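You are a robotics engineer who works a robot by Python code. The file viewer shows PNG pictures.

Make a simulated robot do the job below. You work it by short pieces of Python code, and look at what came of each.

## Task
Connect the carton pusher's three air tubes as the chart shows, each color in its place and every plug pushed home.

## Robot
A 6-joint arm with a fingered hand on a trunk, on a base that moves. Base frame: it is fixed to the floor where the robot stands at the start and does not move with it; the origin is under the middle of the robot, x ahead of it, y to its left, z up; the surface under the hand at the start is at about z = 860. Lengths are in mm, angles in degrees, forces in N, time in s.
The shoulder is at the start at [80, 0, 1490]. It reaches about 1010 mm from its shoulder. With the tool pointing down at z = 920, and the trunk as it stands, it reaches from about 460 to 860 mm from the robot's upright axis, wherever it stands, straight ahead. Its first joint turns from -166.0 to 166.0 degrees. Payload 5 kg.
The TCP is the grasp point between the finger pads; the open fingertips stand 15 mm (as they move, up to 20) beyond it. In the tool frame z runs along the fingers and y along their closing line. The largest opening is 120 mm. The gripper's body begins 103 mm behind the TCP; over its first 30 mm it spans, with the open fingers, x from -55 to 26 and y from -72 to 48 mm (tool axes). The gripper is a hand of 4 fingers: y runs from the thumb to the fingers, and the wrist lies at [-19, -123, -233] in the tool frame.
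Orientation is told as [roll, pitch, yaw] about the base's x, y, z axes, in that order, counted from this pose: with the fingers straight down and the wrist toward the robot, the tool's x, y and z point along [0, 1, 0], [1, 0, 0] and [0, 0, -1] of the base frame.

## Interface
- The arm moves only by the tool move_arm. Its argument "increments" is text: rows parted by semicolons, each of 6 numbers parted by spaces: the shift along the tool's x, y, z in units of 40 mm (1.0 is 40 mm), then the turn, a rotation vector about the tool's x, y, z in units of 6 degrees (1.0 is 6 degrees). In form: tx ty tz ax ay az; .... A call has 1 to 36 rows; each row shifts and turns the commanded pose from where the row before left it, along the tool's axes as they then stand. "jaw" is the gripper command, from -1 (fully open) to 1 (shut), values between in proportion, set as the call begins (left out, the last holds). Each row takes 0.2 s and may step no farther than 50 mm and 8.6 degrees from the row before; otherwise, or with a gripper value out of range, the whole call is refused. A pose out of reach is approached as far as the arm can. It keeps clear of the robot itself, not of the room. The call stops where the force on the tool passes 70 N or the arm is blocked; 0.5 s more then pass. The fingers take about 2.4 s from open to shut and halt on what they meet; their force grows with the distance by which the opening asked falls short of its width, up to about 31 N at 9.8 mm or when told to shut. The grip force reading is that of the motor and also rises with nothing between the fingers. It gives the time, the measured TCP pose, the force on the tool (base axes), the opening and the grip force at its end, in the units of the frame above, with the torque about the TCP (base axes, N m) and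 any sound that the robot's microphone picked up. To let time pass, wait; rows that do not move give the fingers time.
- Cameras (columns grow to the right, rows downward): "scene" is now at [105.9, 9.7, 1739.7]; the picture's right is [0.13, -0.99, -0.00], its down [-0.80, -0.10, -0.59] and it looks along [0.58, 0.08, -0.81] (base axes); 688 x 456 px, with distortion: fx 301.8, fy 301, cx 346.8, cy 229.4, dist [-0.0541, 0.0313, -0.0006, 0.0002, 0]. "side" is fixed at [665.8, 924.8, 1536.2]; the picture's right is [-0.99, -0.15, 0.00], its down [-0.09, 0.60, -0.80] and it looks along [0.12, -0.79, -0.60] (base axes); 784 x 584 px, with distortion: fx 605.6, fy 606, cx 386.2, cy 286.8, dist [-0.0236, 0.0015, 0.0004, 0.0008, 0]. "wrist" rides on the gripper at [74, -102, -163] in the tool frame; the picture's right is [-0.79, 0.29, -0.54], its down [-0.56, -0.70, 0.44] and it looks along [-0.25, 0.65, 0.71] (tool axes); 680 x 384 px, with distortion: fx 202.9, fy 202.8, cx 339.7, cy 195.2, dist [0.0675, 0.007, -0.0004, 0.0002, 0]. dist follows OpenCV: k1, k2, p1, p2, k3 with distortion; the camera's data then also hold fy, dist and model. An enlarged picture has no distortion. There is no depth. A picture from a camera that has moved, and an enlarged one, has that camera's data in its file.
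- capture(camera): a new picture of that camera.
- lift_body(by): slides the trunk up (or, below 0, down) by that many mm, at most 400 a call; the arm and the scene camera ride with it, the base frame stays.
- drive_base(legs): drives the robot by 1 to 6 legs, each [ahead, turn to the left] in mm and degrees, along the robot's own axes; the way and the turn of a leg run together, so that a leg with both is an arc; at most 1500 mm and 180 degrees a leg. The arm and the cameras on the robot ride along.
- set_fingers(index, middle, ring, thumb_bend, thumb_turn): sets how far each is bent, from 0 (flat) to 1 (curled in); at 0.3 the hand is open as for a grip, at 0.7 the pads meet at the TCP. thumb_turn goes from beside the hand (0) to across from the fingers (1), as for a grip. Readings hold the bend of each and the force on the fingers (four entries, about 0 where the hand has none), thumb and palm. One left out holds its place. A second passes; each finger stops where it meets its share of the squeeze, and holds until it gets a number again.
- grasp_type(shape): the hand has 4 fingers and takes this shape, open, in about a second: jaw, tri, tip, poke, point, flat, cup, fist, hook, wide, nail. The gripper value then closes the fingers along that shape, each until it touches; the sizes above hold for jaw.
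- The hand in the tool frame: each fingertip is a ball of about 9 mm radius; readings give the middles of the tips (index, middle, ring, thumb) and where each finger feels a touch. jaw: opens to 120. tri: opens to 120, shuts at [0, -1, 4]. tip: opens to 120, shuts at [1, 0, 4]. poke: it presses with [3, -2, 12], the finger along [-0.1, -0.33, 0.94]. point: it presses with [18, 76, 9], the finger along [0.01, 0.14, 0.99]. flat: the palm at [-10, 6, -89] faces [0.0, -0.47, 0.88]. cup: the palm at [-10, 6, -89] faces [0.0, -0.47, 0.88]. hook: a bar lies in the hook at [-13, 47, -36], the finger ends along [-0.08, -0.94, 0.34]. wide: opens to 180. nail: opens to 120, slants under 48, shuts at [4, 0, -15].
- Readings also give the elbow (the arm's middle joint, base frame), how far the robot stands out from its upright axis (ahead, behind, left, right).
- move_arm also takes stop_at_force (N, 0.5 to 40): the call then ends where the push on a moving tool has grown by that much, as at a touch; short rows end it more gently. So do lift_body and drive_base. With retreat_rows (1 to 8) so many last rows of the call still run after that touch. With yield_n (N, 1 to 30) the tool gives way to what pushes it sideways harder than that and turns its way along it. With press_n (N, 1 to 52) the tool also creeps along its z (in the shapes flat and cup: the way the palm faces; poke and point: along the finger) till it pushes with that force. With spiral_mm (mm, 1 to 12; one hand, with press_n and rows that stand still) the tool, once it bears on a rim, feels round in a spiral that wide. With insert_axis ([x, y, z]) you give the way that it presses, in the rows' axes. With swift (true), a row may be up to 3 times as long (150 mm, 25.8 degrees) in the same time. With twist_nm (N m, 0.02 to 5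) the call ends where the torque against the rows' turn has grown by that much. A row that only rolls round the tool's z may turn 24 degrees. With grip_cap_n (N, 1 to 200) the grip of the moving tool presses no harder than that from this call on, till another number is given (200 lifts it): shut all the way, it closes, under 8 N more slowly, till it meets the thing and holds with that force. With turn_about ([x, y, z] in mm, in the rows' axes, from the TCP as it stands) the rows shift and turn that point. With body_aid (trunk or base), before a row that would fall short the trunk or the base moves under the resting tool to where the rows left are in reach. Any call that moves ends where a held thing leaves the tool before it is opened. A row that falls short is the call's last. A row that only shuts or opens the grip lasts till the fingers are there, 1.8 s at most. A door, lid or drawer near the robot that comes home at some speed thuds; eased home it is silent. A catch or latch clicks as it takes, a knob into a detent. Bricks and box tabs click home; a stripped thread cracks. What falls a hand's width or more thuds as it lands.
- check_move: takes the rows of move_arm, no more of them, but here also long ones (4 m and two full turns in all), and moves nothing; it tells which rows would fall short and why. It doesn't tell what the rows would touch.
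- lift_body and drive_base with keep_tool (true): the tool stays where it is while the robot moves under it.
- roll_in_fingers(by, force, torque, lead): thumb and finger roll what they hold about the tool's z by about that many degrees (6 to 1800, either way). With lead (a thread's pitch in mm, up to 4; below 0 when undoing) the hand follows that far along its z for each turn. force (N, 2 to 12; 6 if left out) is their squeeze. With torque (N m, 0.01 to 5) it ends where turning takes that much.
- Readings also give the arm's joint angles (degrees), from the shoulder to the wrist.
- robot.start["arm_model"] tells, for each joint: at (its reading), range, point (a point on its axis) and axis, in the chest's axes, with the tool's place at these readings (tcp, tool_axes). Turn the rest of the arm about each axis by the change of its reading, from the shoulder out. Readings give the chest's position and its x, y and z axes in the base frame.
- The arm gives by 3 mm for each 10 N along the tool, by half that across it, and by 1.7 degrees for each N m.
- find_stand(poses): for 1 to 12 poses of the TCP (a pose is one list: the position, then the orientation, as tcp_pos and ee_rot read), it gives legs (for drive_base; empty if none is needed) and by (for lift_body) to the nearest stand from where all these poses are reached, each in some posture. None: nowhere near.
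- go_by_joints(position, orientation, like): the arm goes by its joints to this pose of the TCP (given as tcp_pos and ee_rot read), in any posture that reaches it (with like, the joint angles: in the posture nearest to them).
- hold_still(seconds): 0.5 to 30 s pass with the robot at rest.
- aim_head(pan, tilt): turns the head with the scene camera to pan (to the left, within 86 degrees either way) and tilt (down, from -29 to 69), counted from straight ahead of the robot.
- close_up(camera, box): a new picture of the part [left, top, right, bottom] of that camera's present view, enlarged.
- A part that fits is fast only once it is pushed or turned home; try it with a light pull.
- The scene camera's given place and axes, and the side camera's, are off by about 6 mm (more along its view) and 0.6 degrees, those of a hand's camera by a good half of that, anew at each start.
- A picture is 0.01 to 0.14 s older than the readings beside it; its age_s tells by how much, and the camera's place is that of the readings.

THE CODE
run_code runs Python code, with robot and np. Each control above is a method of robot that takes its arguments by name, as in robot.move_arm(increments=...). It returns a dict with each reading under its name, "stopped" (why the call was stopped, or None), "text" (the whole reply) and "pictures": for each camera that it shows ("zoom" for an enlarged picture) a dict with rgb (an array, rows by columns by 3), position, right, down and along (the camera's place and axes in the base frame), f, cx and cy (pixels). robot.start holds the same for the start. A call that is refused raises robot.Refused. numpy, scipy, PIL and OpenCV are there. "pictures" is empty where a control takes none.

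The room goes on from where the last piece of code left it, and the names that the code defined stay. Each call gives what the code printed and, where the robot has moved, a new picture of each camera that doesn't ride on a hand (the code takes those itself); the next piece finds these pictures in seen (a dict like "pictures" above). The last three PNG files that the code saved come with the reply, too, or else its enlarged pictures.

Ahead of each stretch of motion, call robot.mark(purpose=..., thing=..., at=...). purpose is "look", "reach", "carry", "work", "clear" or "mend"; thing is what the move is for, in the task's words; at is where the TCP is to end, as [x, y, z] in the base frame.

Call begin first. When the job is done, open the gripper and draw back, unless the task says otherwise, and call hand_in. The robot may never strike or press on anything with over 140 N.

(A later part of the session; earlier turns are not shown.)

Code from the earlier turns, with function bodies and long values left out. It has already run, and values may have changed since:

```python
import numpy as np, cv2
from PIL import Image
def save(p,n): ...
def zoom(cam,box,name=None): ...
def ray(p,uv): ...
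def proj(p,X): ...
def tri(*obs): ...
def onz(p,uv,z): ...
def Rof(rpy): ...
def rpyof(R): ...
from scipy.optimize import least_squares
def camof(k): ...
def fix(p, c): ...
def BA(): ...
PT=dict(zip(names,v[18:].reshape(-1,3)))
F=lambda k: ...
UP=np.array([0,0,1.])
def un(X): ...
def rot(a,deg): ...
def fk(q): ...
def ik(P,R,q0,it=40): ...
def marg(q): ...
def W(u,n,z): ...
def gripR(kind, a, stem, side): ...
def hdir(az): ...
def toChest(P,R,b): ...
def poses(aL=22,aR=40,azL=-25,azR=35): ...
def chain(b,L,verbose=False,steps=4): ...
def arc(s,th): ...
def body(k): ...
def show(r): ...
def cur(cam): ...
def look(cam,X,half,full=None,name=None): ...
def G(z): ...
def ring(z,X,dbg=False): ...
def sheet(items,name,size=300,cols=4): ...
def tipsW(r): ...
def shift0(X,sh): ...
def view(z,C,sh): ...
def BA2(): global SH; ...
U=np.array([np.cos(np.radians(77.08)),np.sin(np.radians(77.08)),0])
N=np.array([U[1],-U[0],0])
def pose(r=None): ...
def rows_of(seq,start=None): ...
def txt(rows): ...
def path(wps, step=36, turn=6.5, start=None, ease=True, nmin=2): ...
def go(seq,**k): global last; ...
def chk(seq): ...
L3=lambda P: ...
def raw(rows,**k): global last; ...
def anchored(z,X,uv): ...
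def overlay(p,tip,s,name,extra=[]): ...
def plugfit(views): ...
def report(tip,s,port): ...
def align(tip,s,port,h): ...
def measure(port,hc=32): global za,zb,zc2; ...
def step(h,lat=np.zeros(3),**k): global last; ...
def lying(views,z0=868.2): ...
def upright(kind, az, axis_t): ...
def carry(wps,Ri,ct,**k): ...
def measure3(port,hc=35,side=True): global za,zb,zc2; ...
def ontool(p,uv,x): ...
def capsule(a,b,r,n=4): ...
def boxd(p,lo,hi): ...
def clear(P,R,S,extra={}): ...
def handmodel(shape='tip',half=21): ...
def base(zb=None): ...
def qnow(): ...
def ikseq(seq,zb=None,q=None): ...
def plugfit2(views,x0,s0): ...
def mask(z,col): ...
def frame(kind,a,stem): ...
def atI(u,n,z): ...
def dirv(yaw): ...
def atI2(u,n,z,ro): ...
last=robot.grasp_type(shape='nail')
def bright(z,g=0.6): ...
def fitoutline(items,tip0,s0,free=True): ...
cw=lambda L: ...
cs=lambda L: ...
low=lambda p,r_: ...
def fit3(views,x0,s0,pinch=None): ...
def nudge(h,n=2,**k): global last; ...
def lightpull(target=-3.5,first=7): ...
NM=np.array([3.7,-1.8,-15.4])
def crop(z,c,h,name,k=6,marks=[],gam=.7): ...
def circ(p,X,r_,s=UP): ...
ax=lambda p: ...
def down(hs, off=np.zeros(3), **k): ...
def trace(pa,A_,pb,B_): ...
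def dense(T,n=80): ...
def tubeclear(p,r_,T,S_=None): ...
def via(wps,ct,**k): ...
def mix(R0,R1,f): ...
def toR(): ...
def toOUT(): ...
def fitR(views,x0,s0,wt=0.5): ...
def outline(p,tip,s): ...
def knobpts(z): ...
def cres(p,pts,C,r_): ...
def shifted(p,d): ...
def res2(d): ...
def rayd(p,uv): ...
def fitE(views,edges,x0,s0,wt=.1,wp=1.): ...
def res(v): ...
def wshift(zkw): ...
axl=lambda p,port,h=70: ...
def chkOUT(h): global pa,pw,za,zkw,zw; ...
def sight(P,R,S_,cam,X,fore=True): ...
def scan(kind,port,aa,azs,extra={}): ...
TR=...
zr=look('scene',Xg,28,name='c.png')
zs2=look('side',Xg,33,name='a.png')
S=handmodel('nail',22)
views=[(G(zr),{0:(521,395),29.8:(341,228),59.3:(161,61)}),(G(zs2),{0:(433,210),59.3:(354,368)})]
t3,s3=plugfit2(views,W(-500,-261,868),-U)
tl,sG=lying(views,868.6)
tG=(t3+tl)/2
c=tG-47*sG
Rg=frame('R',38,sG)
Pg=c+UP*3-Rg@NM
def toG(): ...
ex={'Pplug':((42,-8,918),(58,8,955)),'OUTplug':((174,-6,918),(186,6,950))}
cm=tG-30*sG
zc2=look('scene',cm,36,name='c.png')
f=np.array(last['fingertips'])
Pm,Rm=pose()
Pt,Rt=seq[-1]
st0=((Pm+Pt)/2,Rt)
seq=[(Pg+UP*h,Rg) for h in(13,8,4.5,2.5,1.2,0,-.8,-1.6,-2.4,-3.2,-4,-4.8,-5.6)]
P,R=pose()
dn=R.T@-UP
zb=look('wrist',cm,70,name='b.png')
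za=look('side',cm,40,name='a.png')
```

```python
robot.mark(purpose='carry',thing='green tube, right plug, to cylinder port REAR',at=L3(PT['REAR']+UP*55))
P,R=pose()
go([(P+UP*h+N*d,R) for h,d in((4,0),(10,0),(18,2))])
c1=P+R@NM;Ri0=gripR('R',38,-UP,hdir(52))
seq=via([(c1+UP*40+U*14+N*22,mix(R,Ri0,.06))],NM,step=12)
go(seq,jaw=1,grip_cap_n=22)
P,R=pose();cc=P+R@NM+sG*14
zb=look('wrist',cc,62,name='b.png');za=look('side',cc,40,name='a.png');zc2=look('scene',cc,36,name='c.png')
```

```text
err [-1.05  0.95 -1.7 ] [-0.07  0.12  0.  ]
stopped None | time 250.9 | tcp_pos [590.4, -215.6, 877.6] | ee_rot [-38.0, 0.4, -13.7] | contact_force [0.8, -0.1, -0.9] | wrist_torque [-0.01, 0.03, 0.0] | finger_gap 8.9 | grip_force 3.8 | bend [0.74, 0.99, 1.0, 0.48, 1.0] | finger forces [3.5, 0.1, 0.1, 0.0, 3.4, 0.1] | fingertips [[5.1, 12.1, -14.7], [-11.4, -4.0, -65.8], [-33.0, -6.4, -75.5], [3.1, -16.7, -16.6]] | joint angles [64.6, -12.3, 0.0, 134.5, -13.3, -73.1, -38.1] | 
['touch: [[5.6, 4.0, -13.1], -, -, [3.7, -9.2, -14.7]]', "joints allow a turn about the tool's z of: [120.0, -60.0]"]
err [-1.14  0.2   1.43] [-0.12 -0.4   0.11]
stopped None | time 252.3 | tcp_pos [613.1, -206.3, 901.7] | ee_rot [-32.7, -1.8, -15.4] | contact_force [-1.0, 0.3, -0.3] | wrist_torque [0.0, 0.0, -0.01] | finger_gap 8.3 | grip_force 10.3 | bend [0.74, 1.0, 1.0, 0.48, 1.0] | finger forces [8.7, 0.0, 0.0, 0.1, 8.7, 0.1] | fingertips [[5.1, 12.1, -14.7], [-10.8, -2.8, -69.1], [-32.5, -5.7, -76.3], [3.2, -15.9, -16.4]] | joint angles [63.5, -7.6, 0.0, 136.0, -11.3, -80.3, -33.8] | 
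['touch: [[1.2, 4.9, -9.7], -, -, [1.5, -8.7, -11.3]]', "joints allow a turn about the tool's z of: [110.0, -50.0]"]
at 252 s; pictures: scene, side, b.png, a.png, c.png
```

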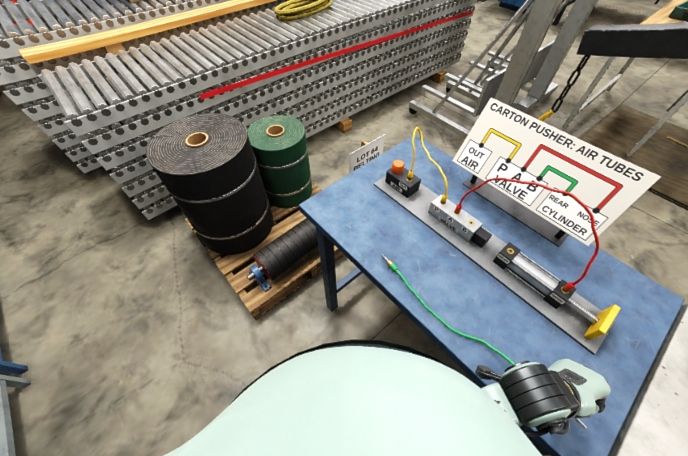

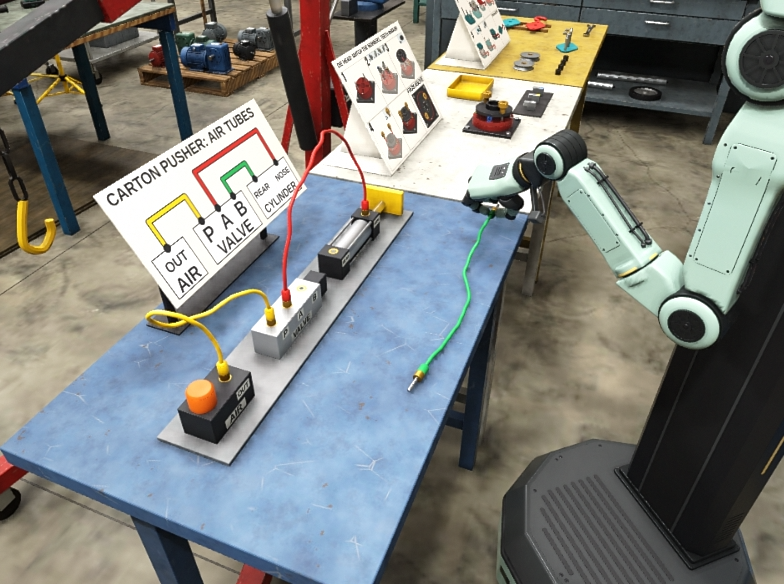

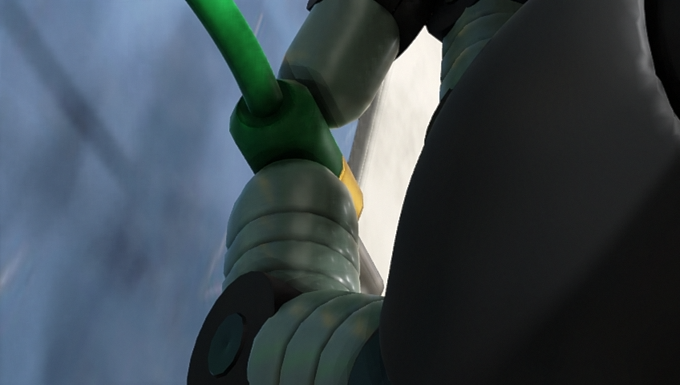

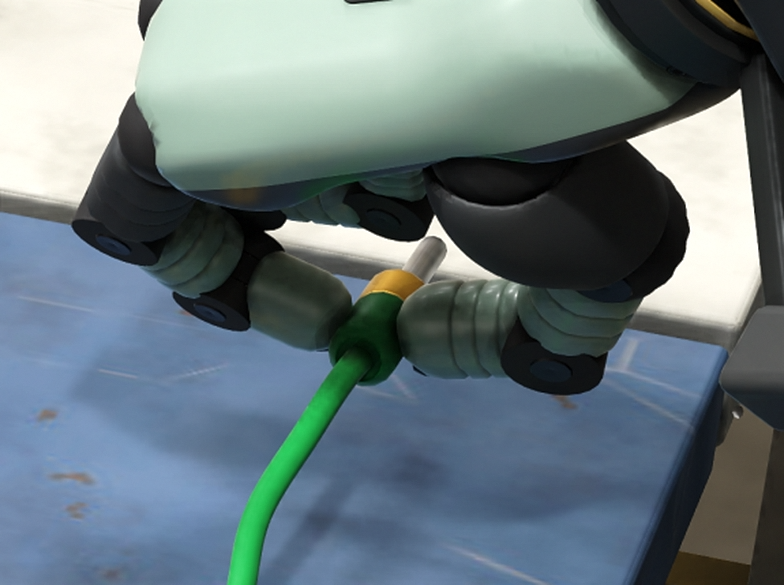

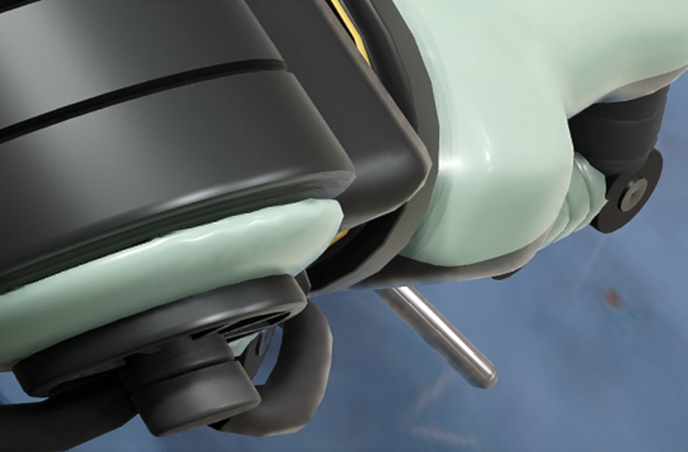

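```python
P,R=pose()
tip,s=plugfit2([(G(zc2),{0:(489,381)}),(G(za),{0:(437,244),59.3:(354,360)}),(G(zb),{59.3:(262,103)})],P+R@NM+sG*46,sG)
tt=R.T@(tip-P);axt=R.T@s;print(tt,axt,np.degrees(np.arctan2(axt[2],-axt[0])),'pinch dist',(tt-NM)@axt,'off',np.cross(tt-NM,axt))
Ri=upright('R',52,axt);S=handmodel('nail',13)
def toREAR():
    P,R=pose();ce=PT['REAR']+UP*18-Ri@(tt-NM)
    return via([(W(-375,-190,945),mix(R,Ri,.25)),(W(-290,-120,982),mix(R,Ri,.62)),(W(-210,-45,997),mix(R,Ri,.95)),(ce+UP*10-N*6-U*5,Ri),(ce,Ri)],NM,step=26,turn=5.5)
seq=toREAR();chk(seq)
for p,r_ in seq[::2]+[seq[-1]]: print(un(p+r_@tt).round(),un(p+r_@NM).round(),un(p+r_@[74,-102,-163]).round(),low(p,r_),{k:v for k,v in clear(p,r_,S,{'NOSE':((-333,-8,918),(-317,8,960))}).items() if v<60},tubeclear(p,r_,TR))
print(np.array([q for q,e in ikseq(seq)])[::3])
```

```text
res [ 0.1  0.1 -0.   0.   0.2  1.1  0.9 -0.1]
[-33.92  -1.77  14.22] [-0.84 -0.02  0.55] 33.24466626449002 pinch dist 47.68657567626106 off [ 0.62 -4.15  0.79]
21 every row is in reach
fingertips at the last pose, as now bent (base frame): [[914.0, -4.0, 983.0], [862.0, -27.0, 1000.0], [847.0, -37.0, 986.0], [895.0, 16.0, 982.0]]
[-481. -238.  909.] [-433. -236.  915.] [-291. -332. 1002.] 906.4 {} 191.8
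[-454. -220.  916.] [-408. -216.  929.] [-276. -311. 1030.] 918.5 {} 168.9
[-422. -199.  922.] [-380. -194.  943.] [-261. -289. 1059.] 931.3 {} 143.7
[-392. -178.  928.] [-353. -172.  956.] [-250. -270. 1085.] 943.2 {} 121.4
[-360. -157.  934.] [-327. -152.  968.] [-242. -252. 1107.] 954.7 {} 101.6
[-329. -135.  939.] [-302. -130.  978.] [-235. -236. 1124.] 964.6 {} 82.6
[-295. -111.  943.] [-276. -107.  986.] [-228. -219. 1135.] 972.4 {} 64.9
[-260.  -85.  947.] [-248.  -84.  993.] [-220. -202. 1141.] 979.8 {} 51.9
[-225.  -56.  949.] [-221.  -57.  997.] [-210. -183. 1141.] 975.3 {'NOSE': 56.6} 46.5
[-189.  -17.  948.] [-191.  -20.  996.] [-192. -152. 1135.] 967.2 {'cyl': 48.2, 'NOSE': 55.3} 39.6
[-175.   -0.  937.] [-178.   -4.  984.] [-181. -137. 1122.] 954.5 {'cyl': 35.5, 'NOSE': 47.9} 41.8
[-175.   -0.  937.] [-178.   -4.  984.] [-181. -137. 1122.] 954.5 {'cyl': 35.5, 'NOSE': 47.9} 41.8
[[ 63.  -7. 136. -11. -82. -32.]
 [ 61.  -1. 136.  -5. -89. -19.]
 [ 60.   3. 136.   1. -93.  -4.]
 [ 59.   5. 134.   8. -92.  11.]
 [ 56.   5. 131.  13. -85.  25.]
 [ 53.   5. 127.  16. -75.  40.]
 [ 47.   7. 119.  15. -63.  52.]]
at 252 s; pictures: scene, side
```

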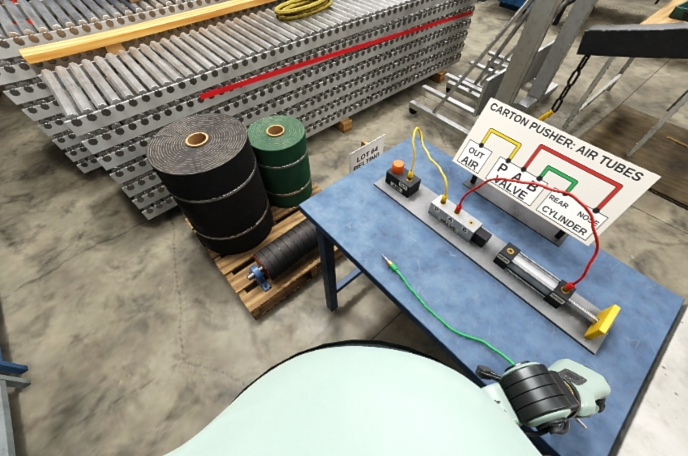

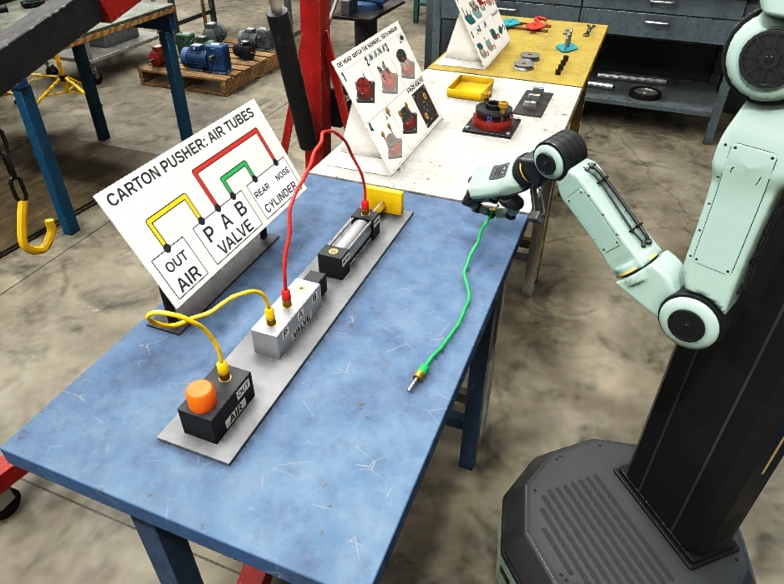

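```python
go(seq)
za=look('side',PT['REAR']+UP*40,36,name='a.png');zw=look('wrist',PT['REAR']+UP*30,80,name='b.png');zc2=look('scene',PT['REAR']+UP*30,30,name='c.png')
print(proj(G(za),PT['REAR']),proj(G(zw),PT['REAR']),proj(G(zc2),PT['REAR']))
```

```text
err [ 1.21 -2.44 -1.88] [ 0.36 -0.02 -0.18]
stopped None | time 256.9 | tcp_pos [913.5, 9.3, 971.1] | ee_rot [57.0, -0.9, -51.1] | contact_force [0.1, -1.1, -0.7] | wrist_torque [0.0, -0.03, -0.02] | finger_gap 6.7 | grip_force 10.0 | bend [0.74, 1.0, 1.0, 0.48, 1.0] | finger forces [10.7, 0.0, 0.1, 0.0, 10.7, 0.0] | fingertips [[5.2, 11.6, -13.4], [-11.3, -2.7, -70.6], [-33.2, -4.7, -77.2], [2.3, -16.8, -16.3]] | joint angles [44.8, 7.1, 0.0, 114.8, 14.2, -58.6, 54.5] | 
['touch: [[1.1, 5.1, -8.5], -, -, [1.7, -8.6, -10.7]]', "joints allow a turn about the tool's z of: [80.0, -180.0]"]
[406.17 488.48] [379.45 256.99] [289.61 295.62]
at 257 s; pictures: scene, side, a.png, b.png, c.png
```

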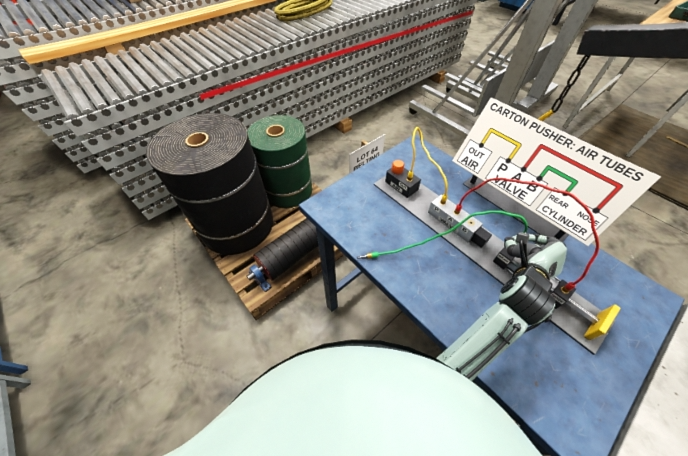

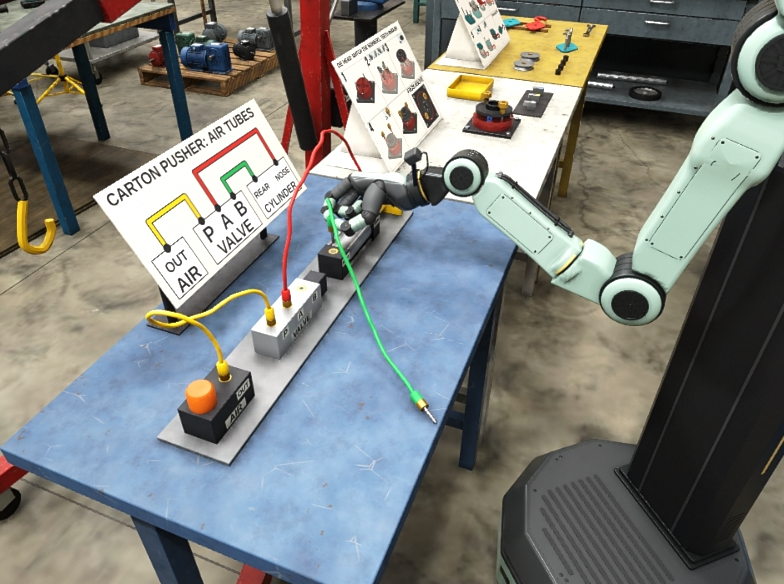

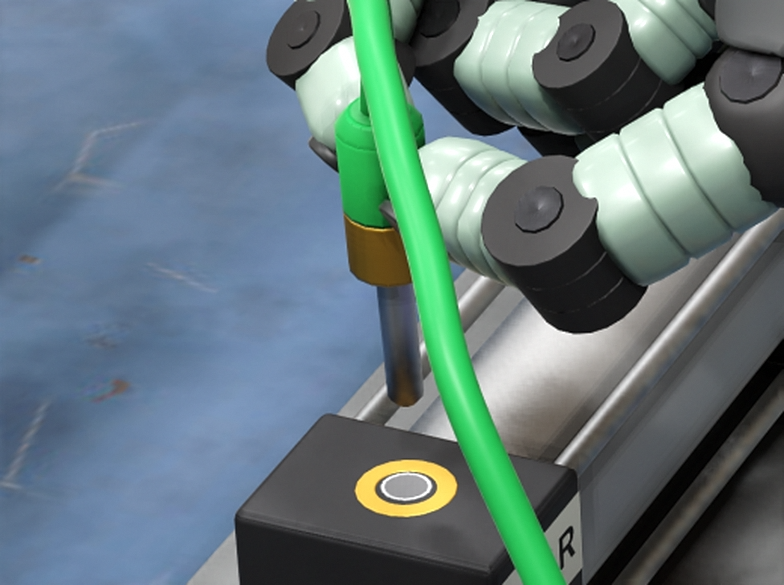

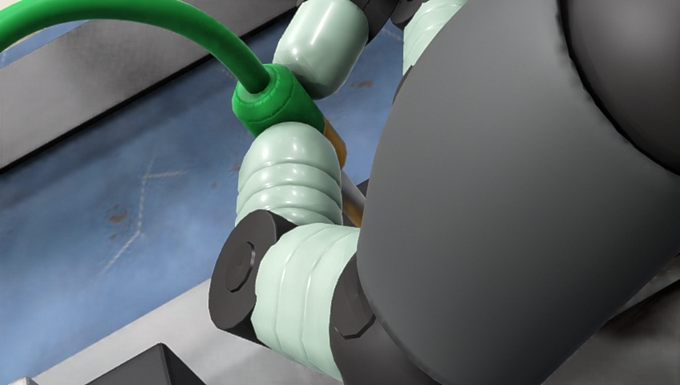

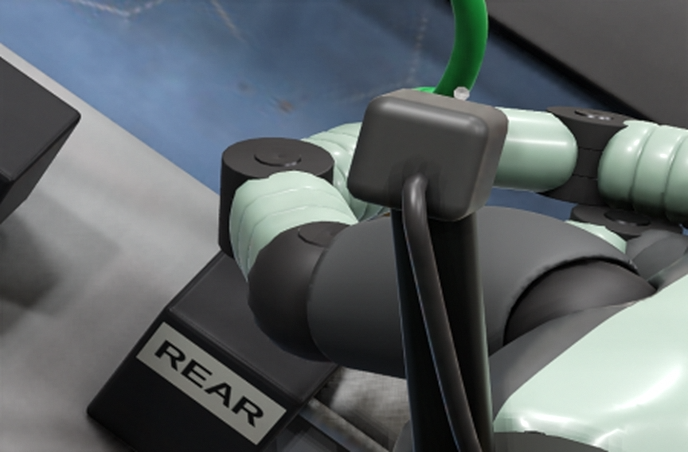

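```python
wf=cur('wrist');Image.fromarray(cv2.resize(wf['rgb'],None,fx=2,fy=2,interpolation=cv2.INTER_CUBIC)).save('b.png')
print(proj(fix(wf,'wrist'),PT['B'])*2)
XL=W(80,-275,868)
zr=look('scene',XL,30,name='c.png');zs2=look('side',XL,50,name='a.png')
```

```text
[513.49 659.16]
at 257 s; pictures: b.png, c.png, a.png
```

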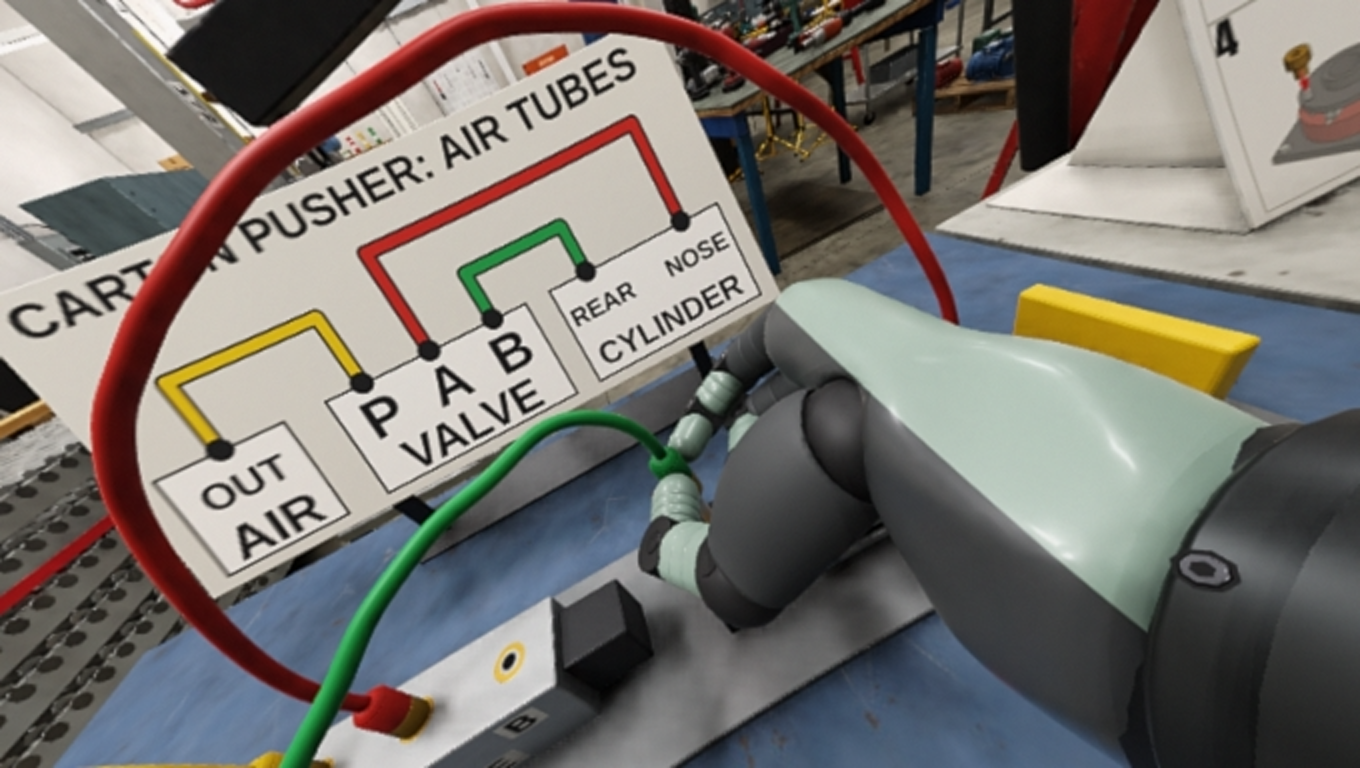

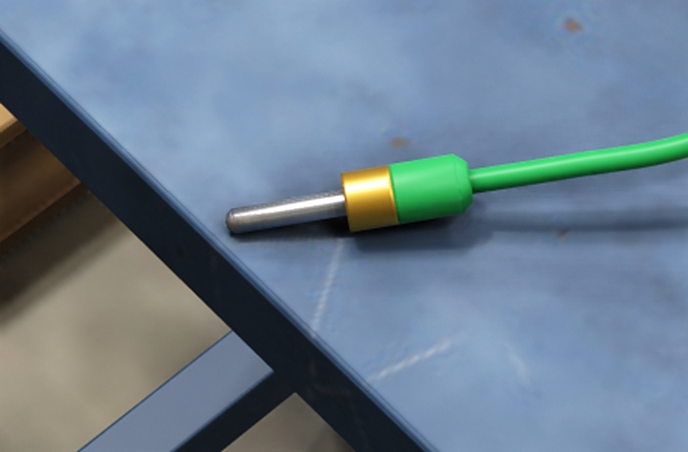

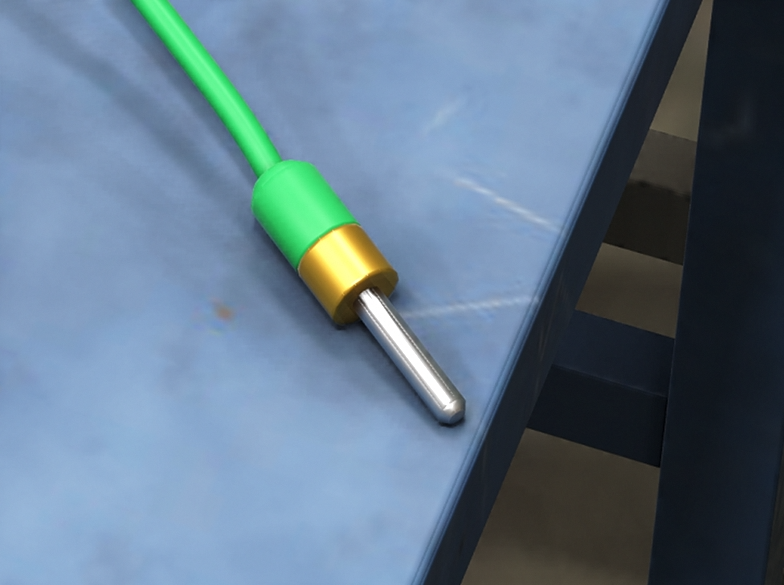

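```python
def wshiftB(port='B'):
    z=look('wrist',PT[port],57);r_=ring(z,PT[port]);p0=G(z);X=PT[port]
    cs=np.mean(circ(p0,X,9)[:-1],axis=0)-proj(p0,X)
    def res(d): p=shifted(p0,d);return np.r_[(proj(p,X)+cs-r_[0])*((X-p['position'])@p['along'])/p['f']*5,d]
    d=least_squares(res,[0,0,0.]).x;print('ring',r_,'wrist shift u,n,z',np.round([d@U,d@N,d[2]],2));return d
dW=wshiftB()
za=look('side',PT['REAR']+UP*40,36);zw=look('wrist',PT['REAR']+UP*45,57)
rr=ring(za,PT['REAR']);print(rr,proj(G(za),PT['REAR']))
crop(za,(390,270),170,'a.png',k=3,gam=.7);crop(zw,(330,190),150,'b.png',k=3,gam=.7)
```

```text
ring (array([322.63, 204.61]), array([12.51, 21.89])) wrist shift u,n,z [-1.78  0.44 -0.9 ]
(array([405.75, 487.84]), array([ 9.6 , 17.45])) [406.17 488.48]
at 257 s; pictures: a.png, b.png
```

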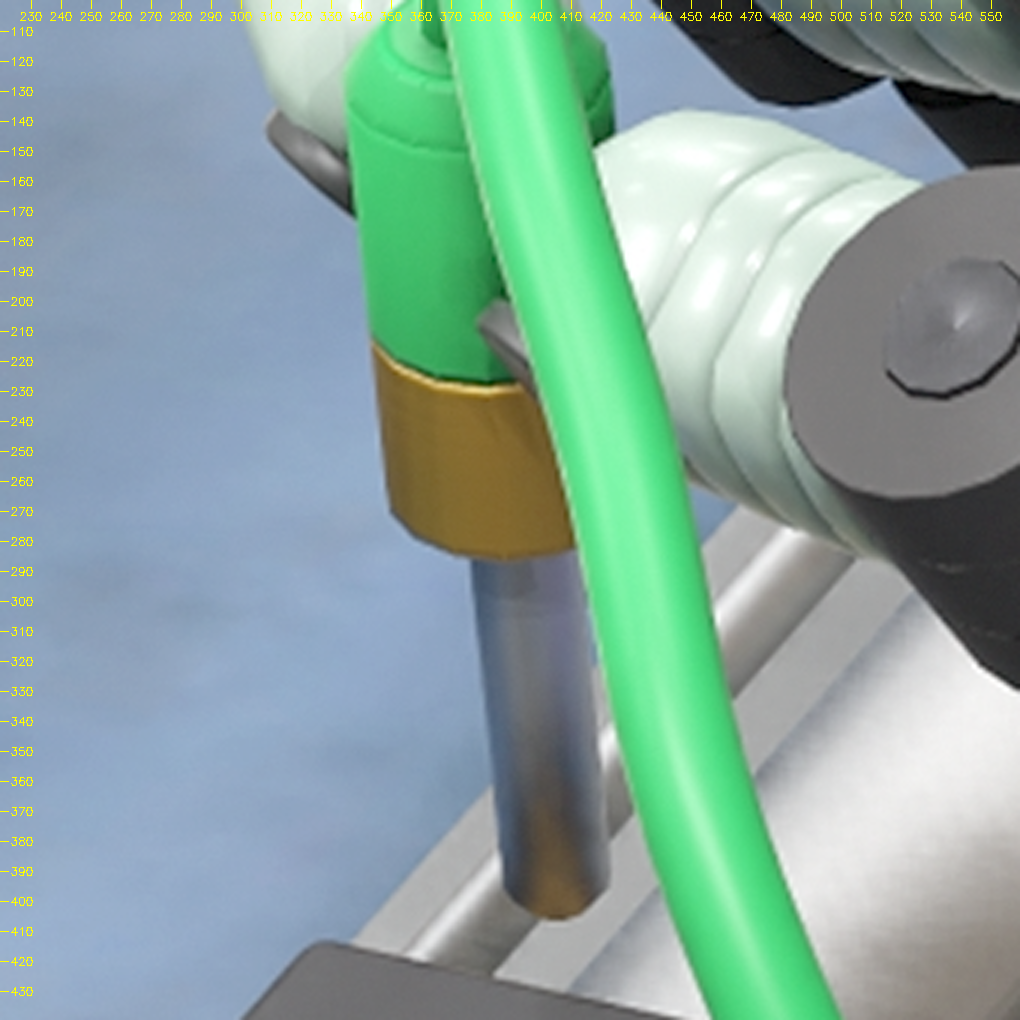

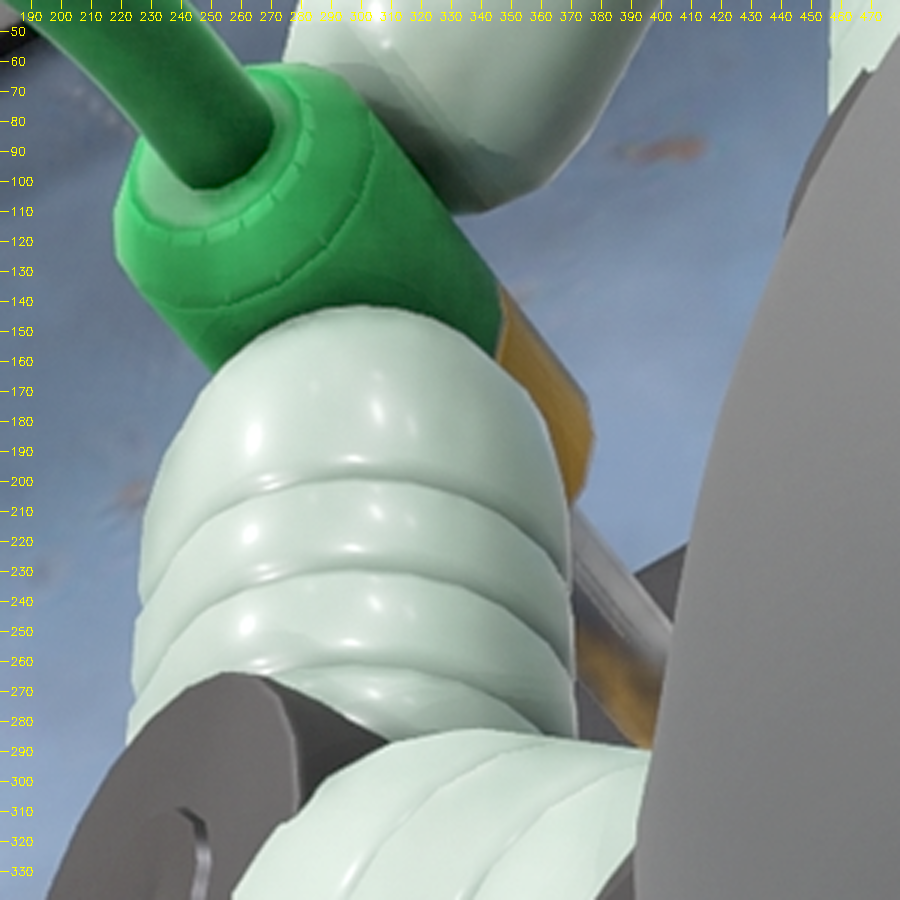

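```python
pa=anchored(za,PT['REAR'],rr[0]);pw=shifted(G(zw),dW)
tip,s=fitE([(pa,{0:(405,399)}),(pw,{59.3:(253,88)})],[(pw,7.6,[(310,83),(345,134),(372,171),(226,137),(250,162)]),(pw,3,[(372,209),(392,233),(403,247),(374,267),(392,285)]),(pa,7.6,[(336,140),(343,212),(349,266),(424,135)]),(pa,3,[(377,290),(387,392),(421,350),(423,390)])],PT['REAR']+UP*18,-UP,wp=.7)
report(tip,s,'REAR')
crop(za,(390,300),220,'a.png',k=2,marks=outline(pa,tip,s)+[circ(pa,PT['REAR'],9)],gam=.7)
crop(zw,(330,190),150,'b.png',k=3,marks=outline(pw,tip,s)+[circ(pw,PT['REAR'],9)],gam=.6)
zc2=look('scene',PT['REAR']+UP*45,30);pc=G(zc2);crop(zc2,(344,226),220,'c.png',k=2,marks=outline(pc,tip,s)+[circ(pc,PT['REAR'],9)],gam=.7)
```

```text
res [ 0.2 -0.2 -0.1  0.3 -0.  -0.5 -0.7 -0.1 -0.3  0.   0.1  0.1  0.1 -0.3
 -0.3 -0.2 -0.2 -0.4  0.1  0.2  0.3 -0.   0.2 -0.  -0. ]
tip-port u,n,z [-3.74  0.82 16.04] lean u,n deg [-5.35  0.7 ] tool tip [-35.06  -1.29  12.58] tool axis [-0.87  0.05  0.49]
at 257 s; pictures: a.png, b.png, c.png
```

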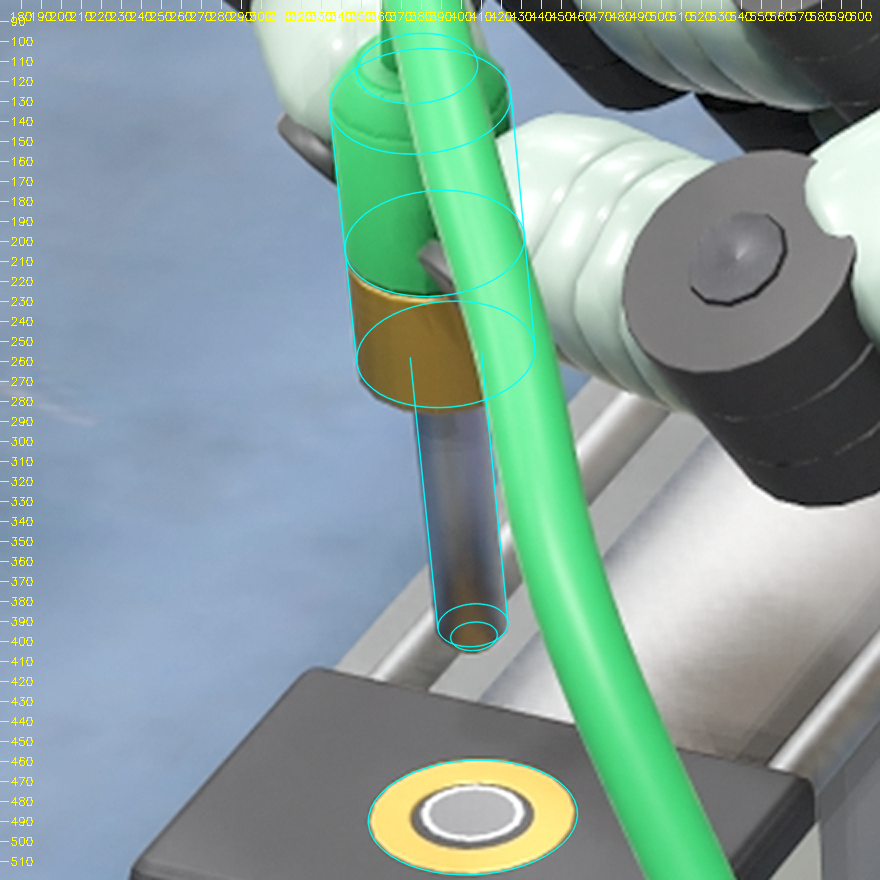

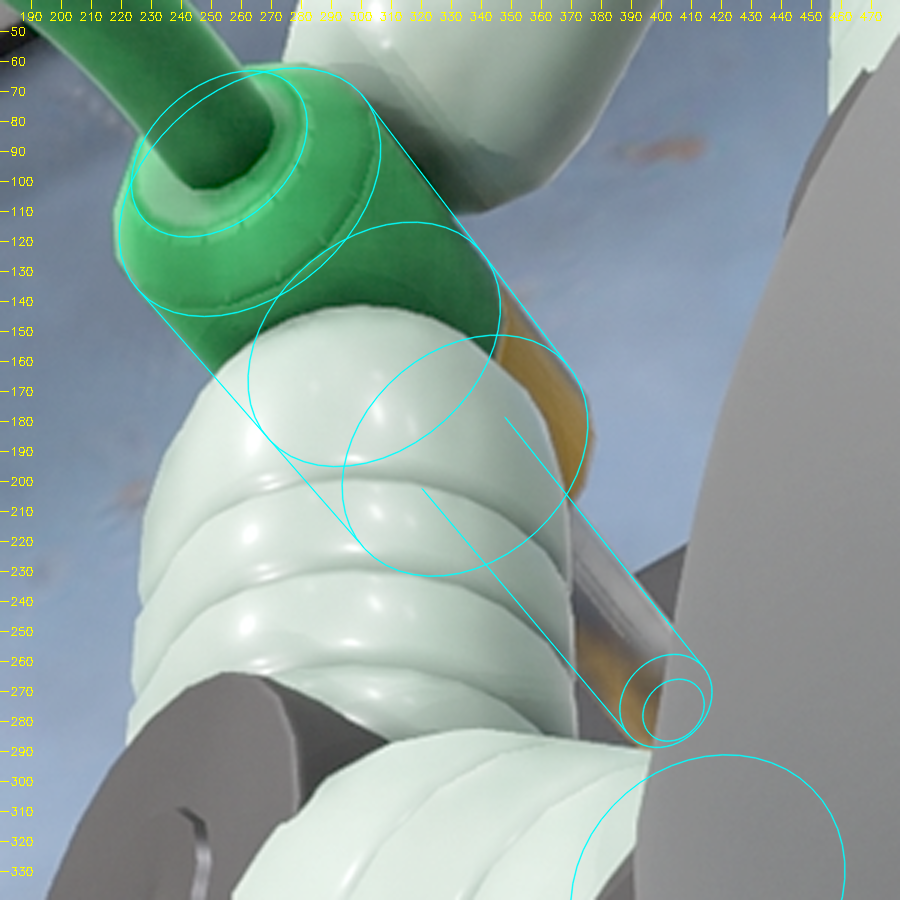

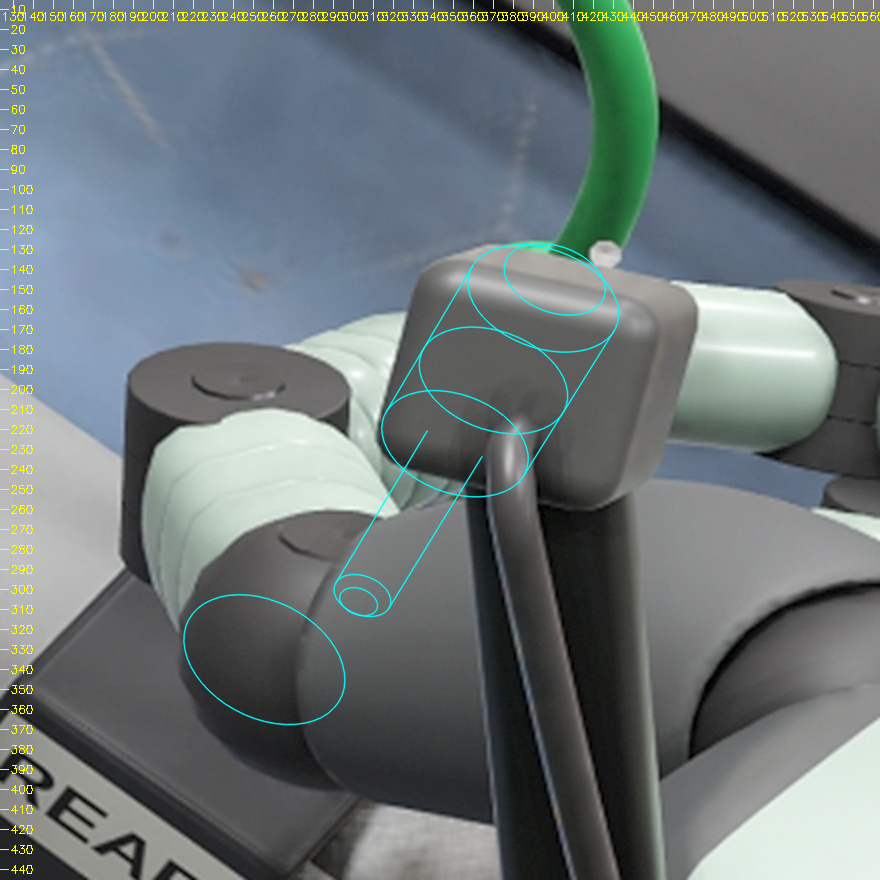

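```python
Pn,Rn=align(tip,s,'REAR',3.0)
w=Pn-UP*19+S[:,:3]@Rn.T;lows=w[:,2]-S[:,3];o=np.argsort(lows)[:5];print([(np.round(un(w[i])[:2]).tolist(),float(round(lows[i],1))) for i in o])
go(path([(Pn+UP*4,Rn),(Pn,Rn)],step=6,turn=2.5))
def chkP(port,h,cz=25):
    global za,zw,pa,pw,dW
    za=look('side',PT[port]+UP*cz,36);zw=look('wrist',PT[port]+UP*30,57);dW=wshiftB()
    pa=anchored(za,PT[port],proj(G(za),PT[port])+[-.4,-.6]);pw=shifted(G(zw),dW);t0=PT[port]+UP*h
    crop(za,proj(pa,t0)-[10,110],170,'a.png',k=3,marks=outline(pa,t0,-UP)+[circ(pa,PT[port],9)],gam=.7)
    crop(zw,(330,180),150,'b.png',k=3,marks=outline(pw,t0,-UP)+[circ(pw,PT[port],9),circ(pw,PT[port],5.4)],gam=.6)
chkP('REAR',3)
```

```text
[([-236.0, -6.0], 914.7), ([-236.0, -6.0], 916.7), ([-229.0, -16.0], 918.6), ([-222.0, -25.0], 920.6), ([-216.0, -34.0], 922.5)]
err [0.39 1.6  0.69] [-0.07  0.31  0.05]
stopped None | time 258.2 | tcp_pos [913.6, 11.3, 959.1] | ee_rot [60.5, 3.1, -51.0] | contact_force [-0.6, 0.2, -0.7] | wrist_torque [-0.02, -0.03, 0.06] | finger_gap 6.9 | grip_force 8.8 | bend [0.74, 1.0, 1.0, 0.48, 1.0] | finger forces [8.6, 0.1, 0.0, 0.0, 9.0, 0.0] | fingertips [[5.9, 11.8, -13.5], [-11.3, -2.7, -70.6], [-33.2, -4.7, -77.2], [2.3, -16.8, -16.3]] | joint angles [46.1, 6.5, 0.0, 112.6, 18.7, -56.7, 55.7] | 
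['touch: [[1.5, 5.4, -9.1], -, -, [3.2, -8.9, -12.5]]', "joints allow a turn about the tool's z of: [90.0, -190.0]"]
ring (array([328.31, 201.15]), array([11.88, 21.58])) wrist shift u,n,z [-1.35 -0.07 -1.1 ]
at 258 s; pictures: scene, side, a.png, b.png
```

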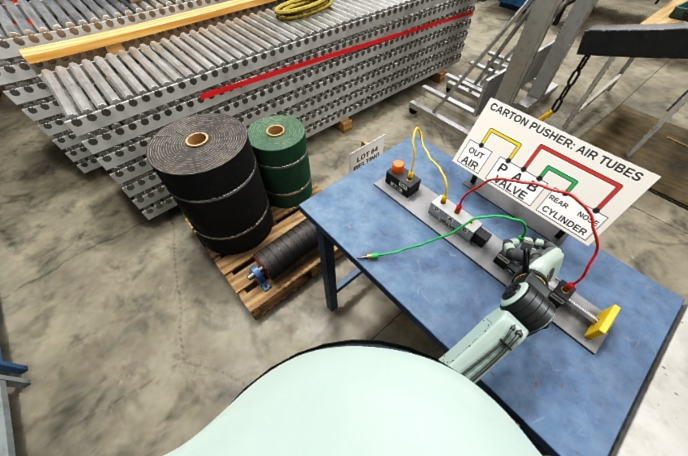

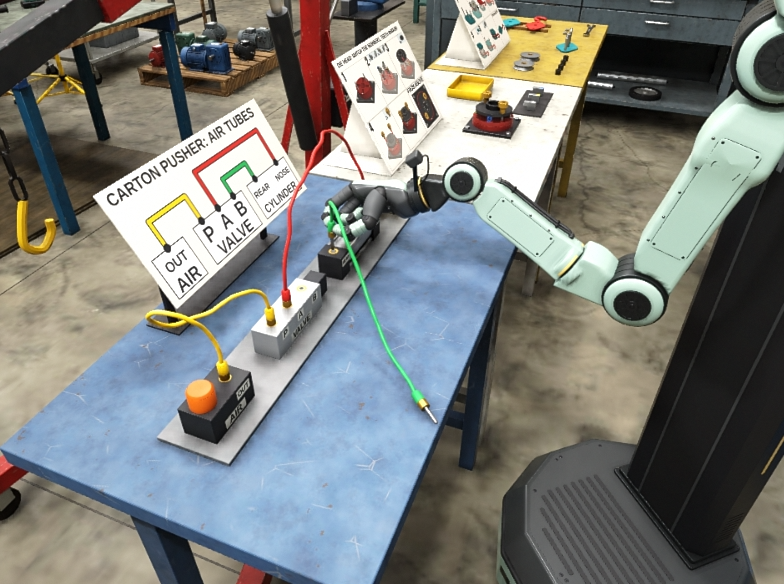

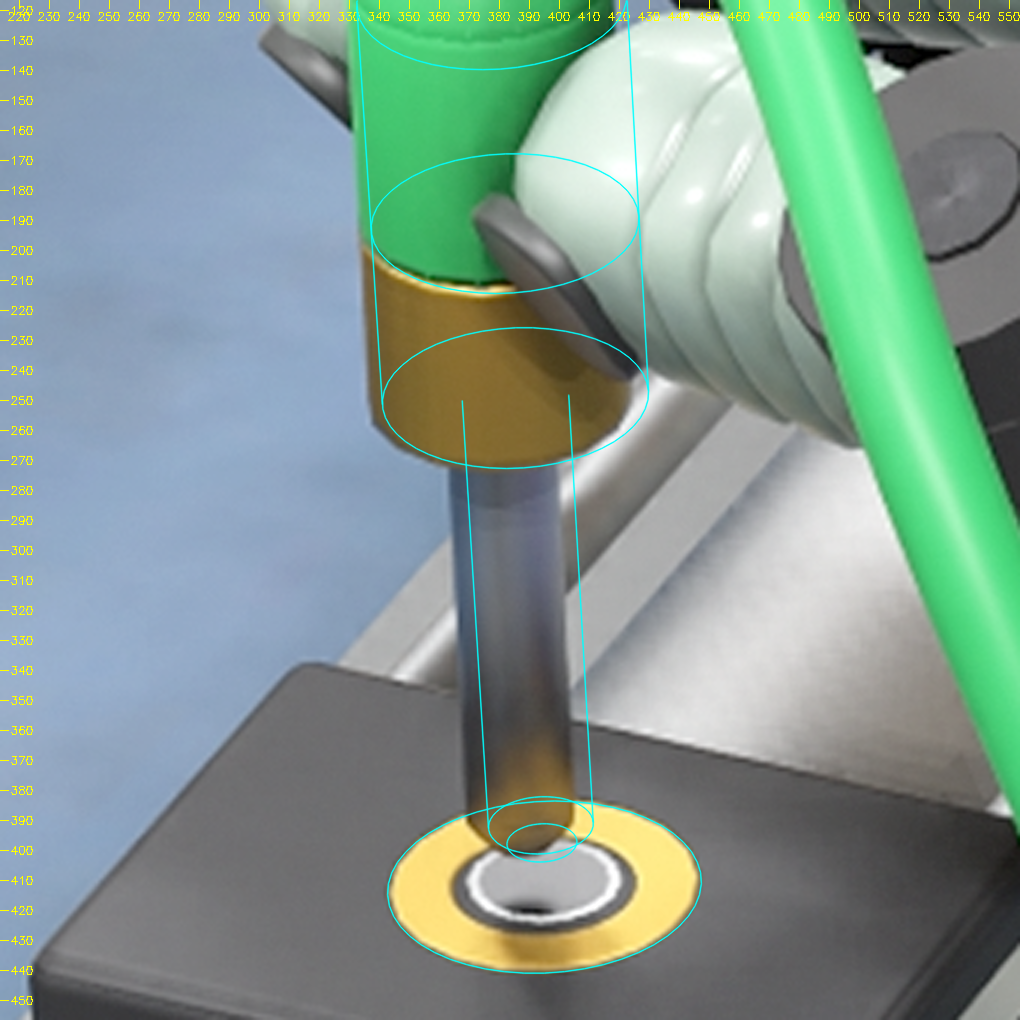

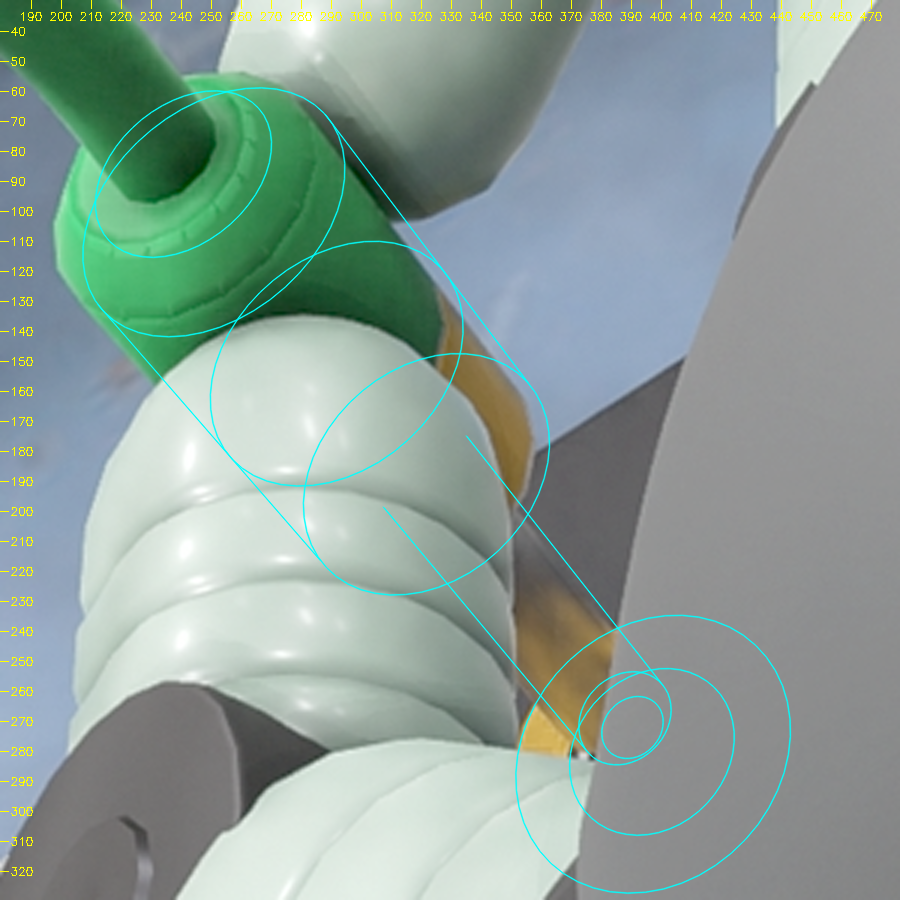

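```python
tip,s=fitE([(pa,{0:(388,395.5)}),(pw,{59.3:(233,82)})],[(pw,7.6,[(290,76),(326,126),(352,162),(206,131),(231,156)]),(pw,3,[(353,203),(382,240),(358,263),(374,280)]),(pa,7.6,[(330,130),(333,197),(337,255)]),(pa,3,[(363,275),(369,388),(400,275),(405,385)])],PT['REAR']+UP*3,-UP,wp=.7)
report(tip,s,'REAR')
d=tip-PT['REAR'];d[2]=0
if np.linalg.norm(d)<2.5:
    down([1.4],off=-d*.9);chkP('REAR',1.6)
```

```text
res [-0.  -0.3  0.   0.3 -0.  -0.3 -0.5  0.  -0.3  0.  -0.  -0.1 -0.3 -0.1
 -0.  -0.2  0.2  0.1  0.1  0.   0.2 -0.1  0. ]
tip-port u,n,z [0.68 0.84 4.04] lean u,n deg [0.06 0.6 ] tool tip [-34.77   0.01  12.32] tool axis [-0.87  0.06  0.5 ]
stopped None | time 258.6 | tcp_pos [913.8, 10.5, 956.0] | ee_rot [60.4, 3.2, -51.0] | contact_force [-0.1, -0.3, -0.2] | wrist_torque [-0.05, -0.02, -0.01] | finger_gap 6.9 | grip_force 10.1 | bend [0.74, 1.0, 1.0, 0.48, 1.0] | finger forces [8.8, 0.0, 0.0, 0.1, 8.9, 0.1] | fingertips [[5.9, 11.8, -13.5], [-11.3, -2.7, -70.6], [-33.2, -4.7, -77.2], [2.3, -16.8, -16.3]] | joint angles [46.2, 6.3, 0.0, 112.4, 18.9, -56.4, 55.4] | 
['touch: [[2.6, 4.6, -8.9], -, -, [3.3, -9.3, -12.2]]', "joints allow a turn about the tool's z of: [90.0, -190.0]"]
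ring (array([331.43, 198.95]), array([11.72, 21.49])) wrist shift u,n,z [-0.36  0.08 -0.23]
at 259 s; pictures: scene, side, a.png, b.png
```

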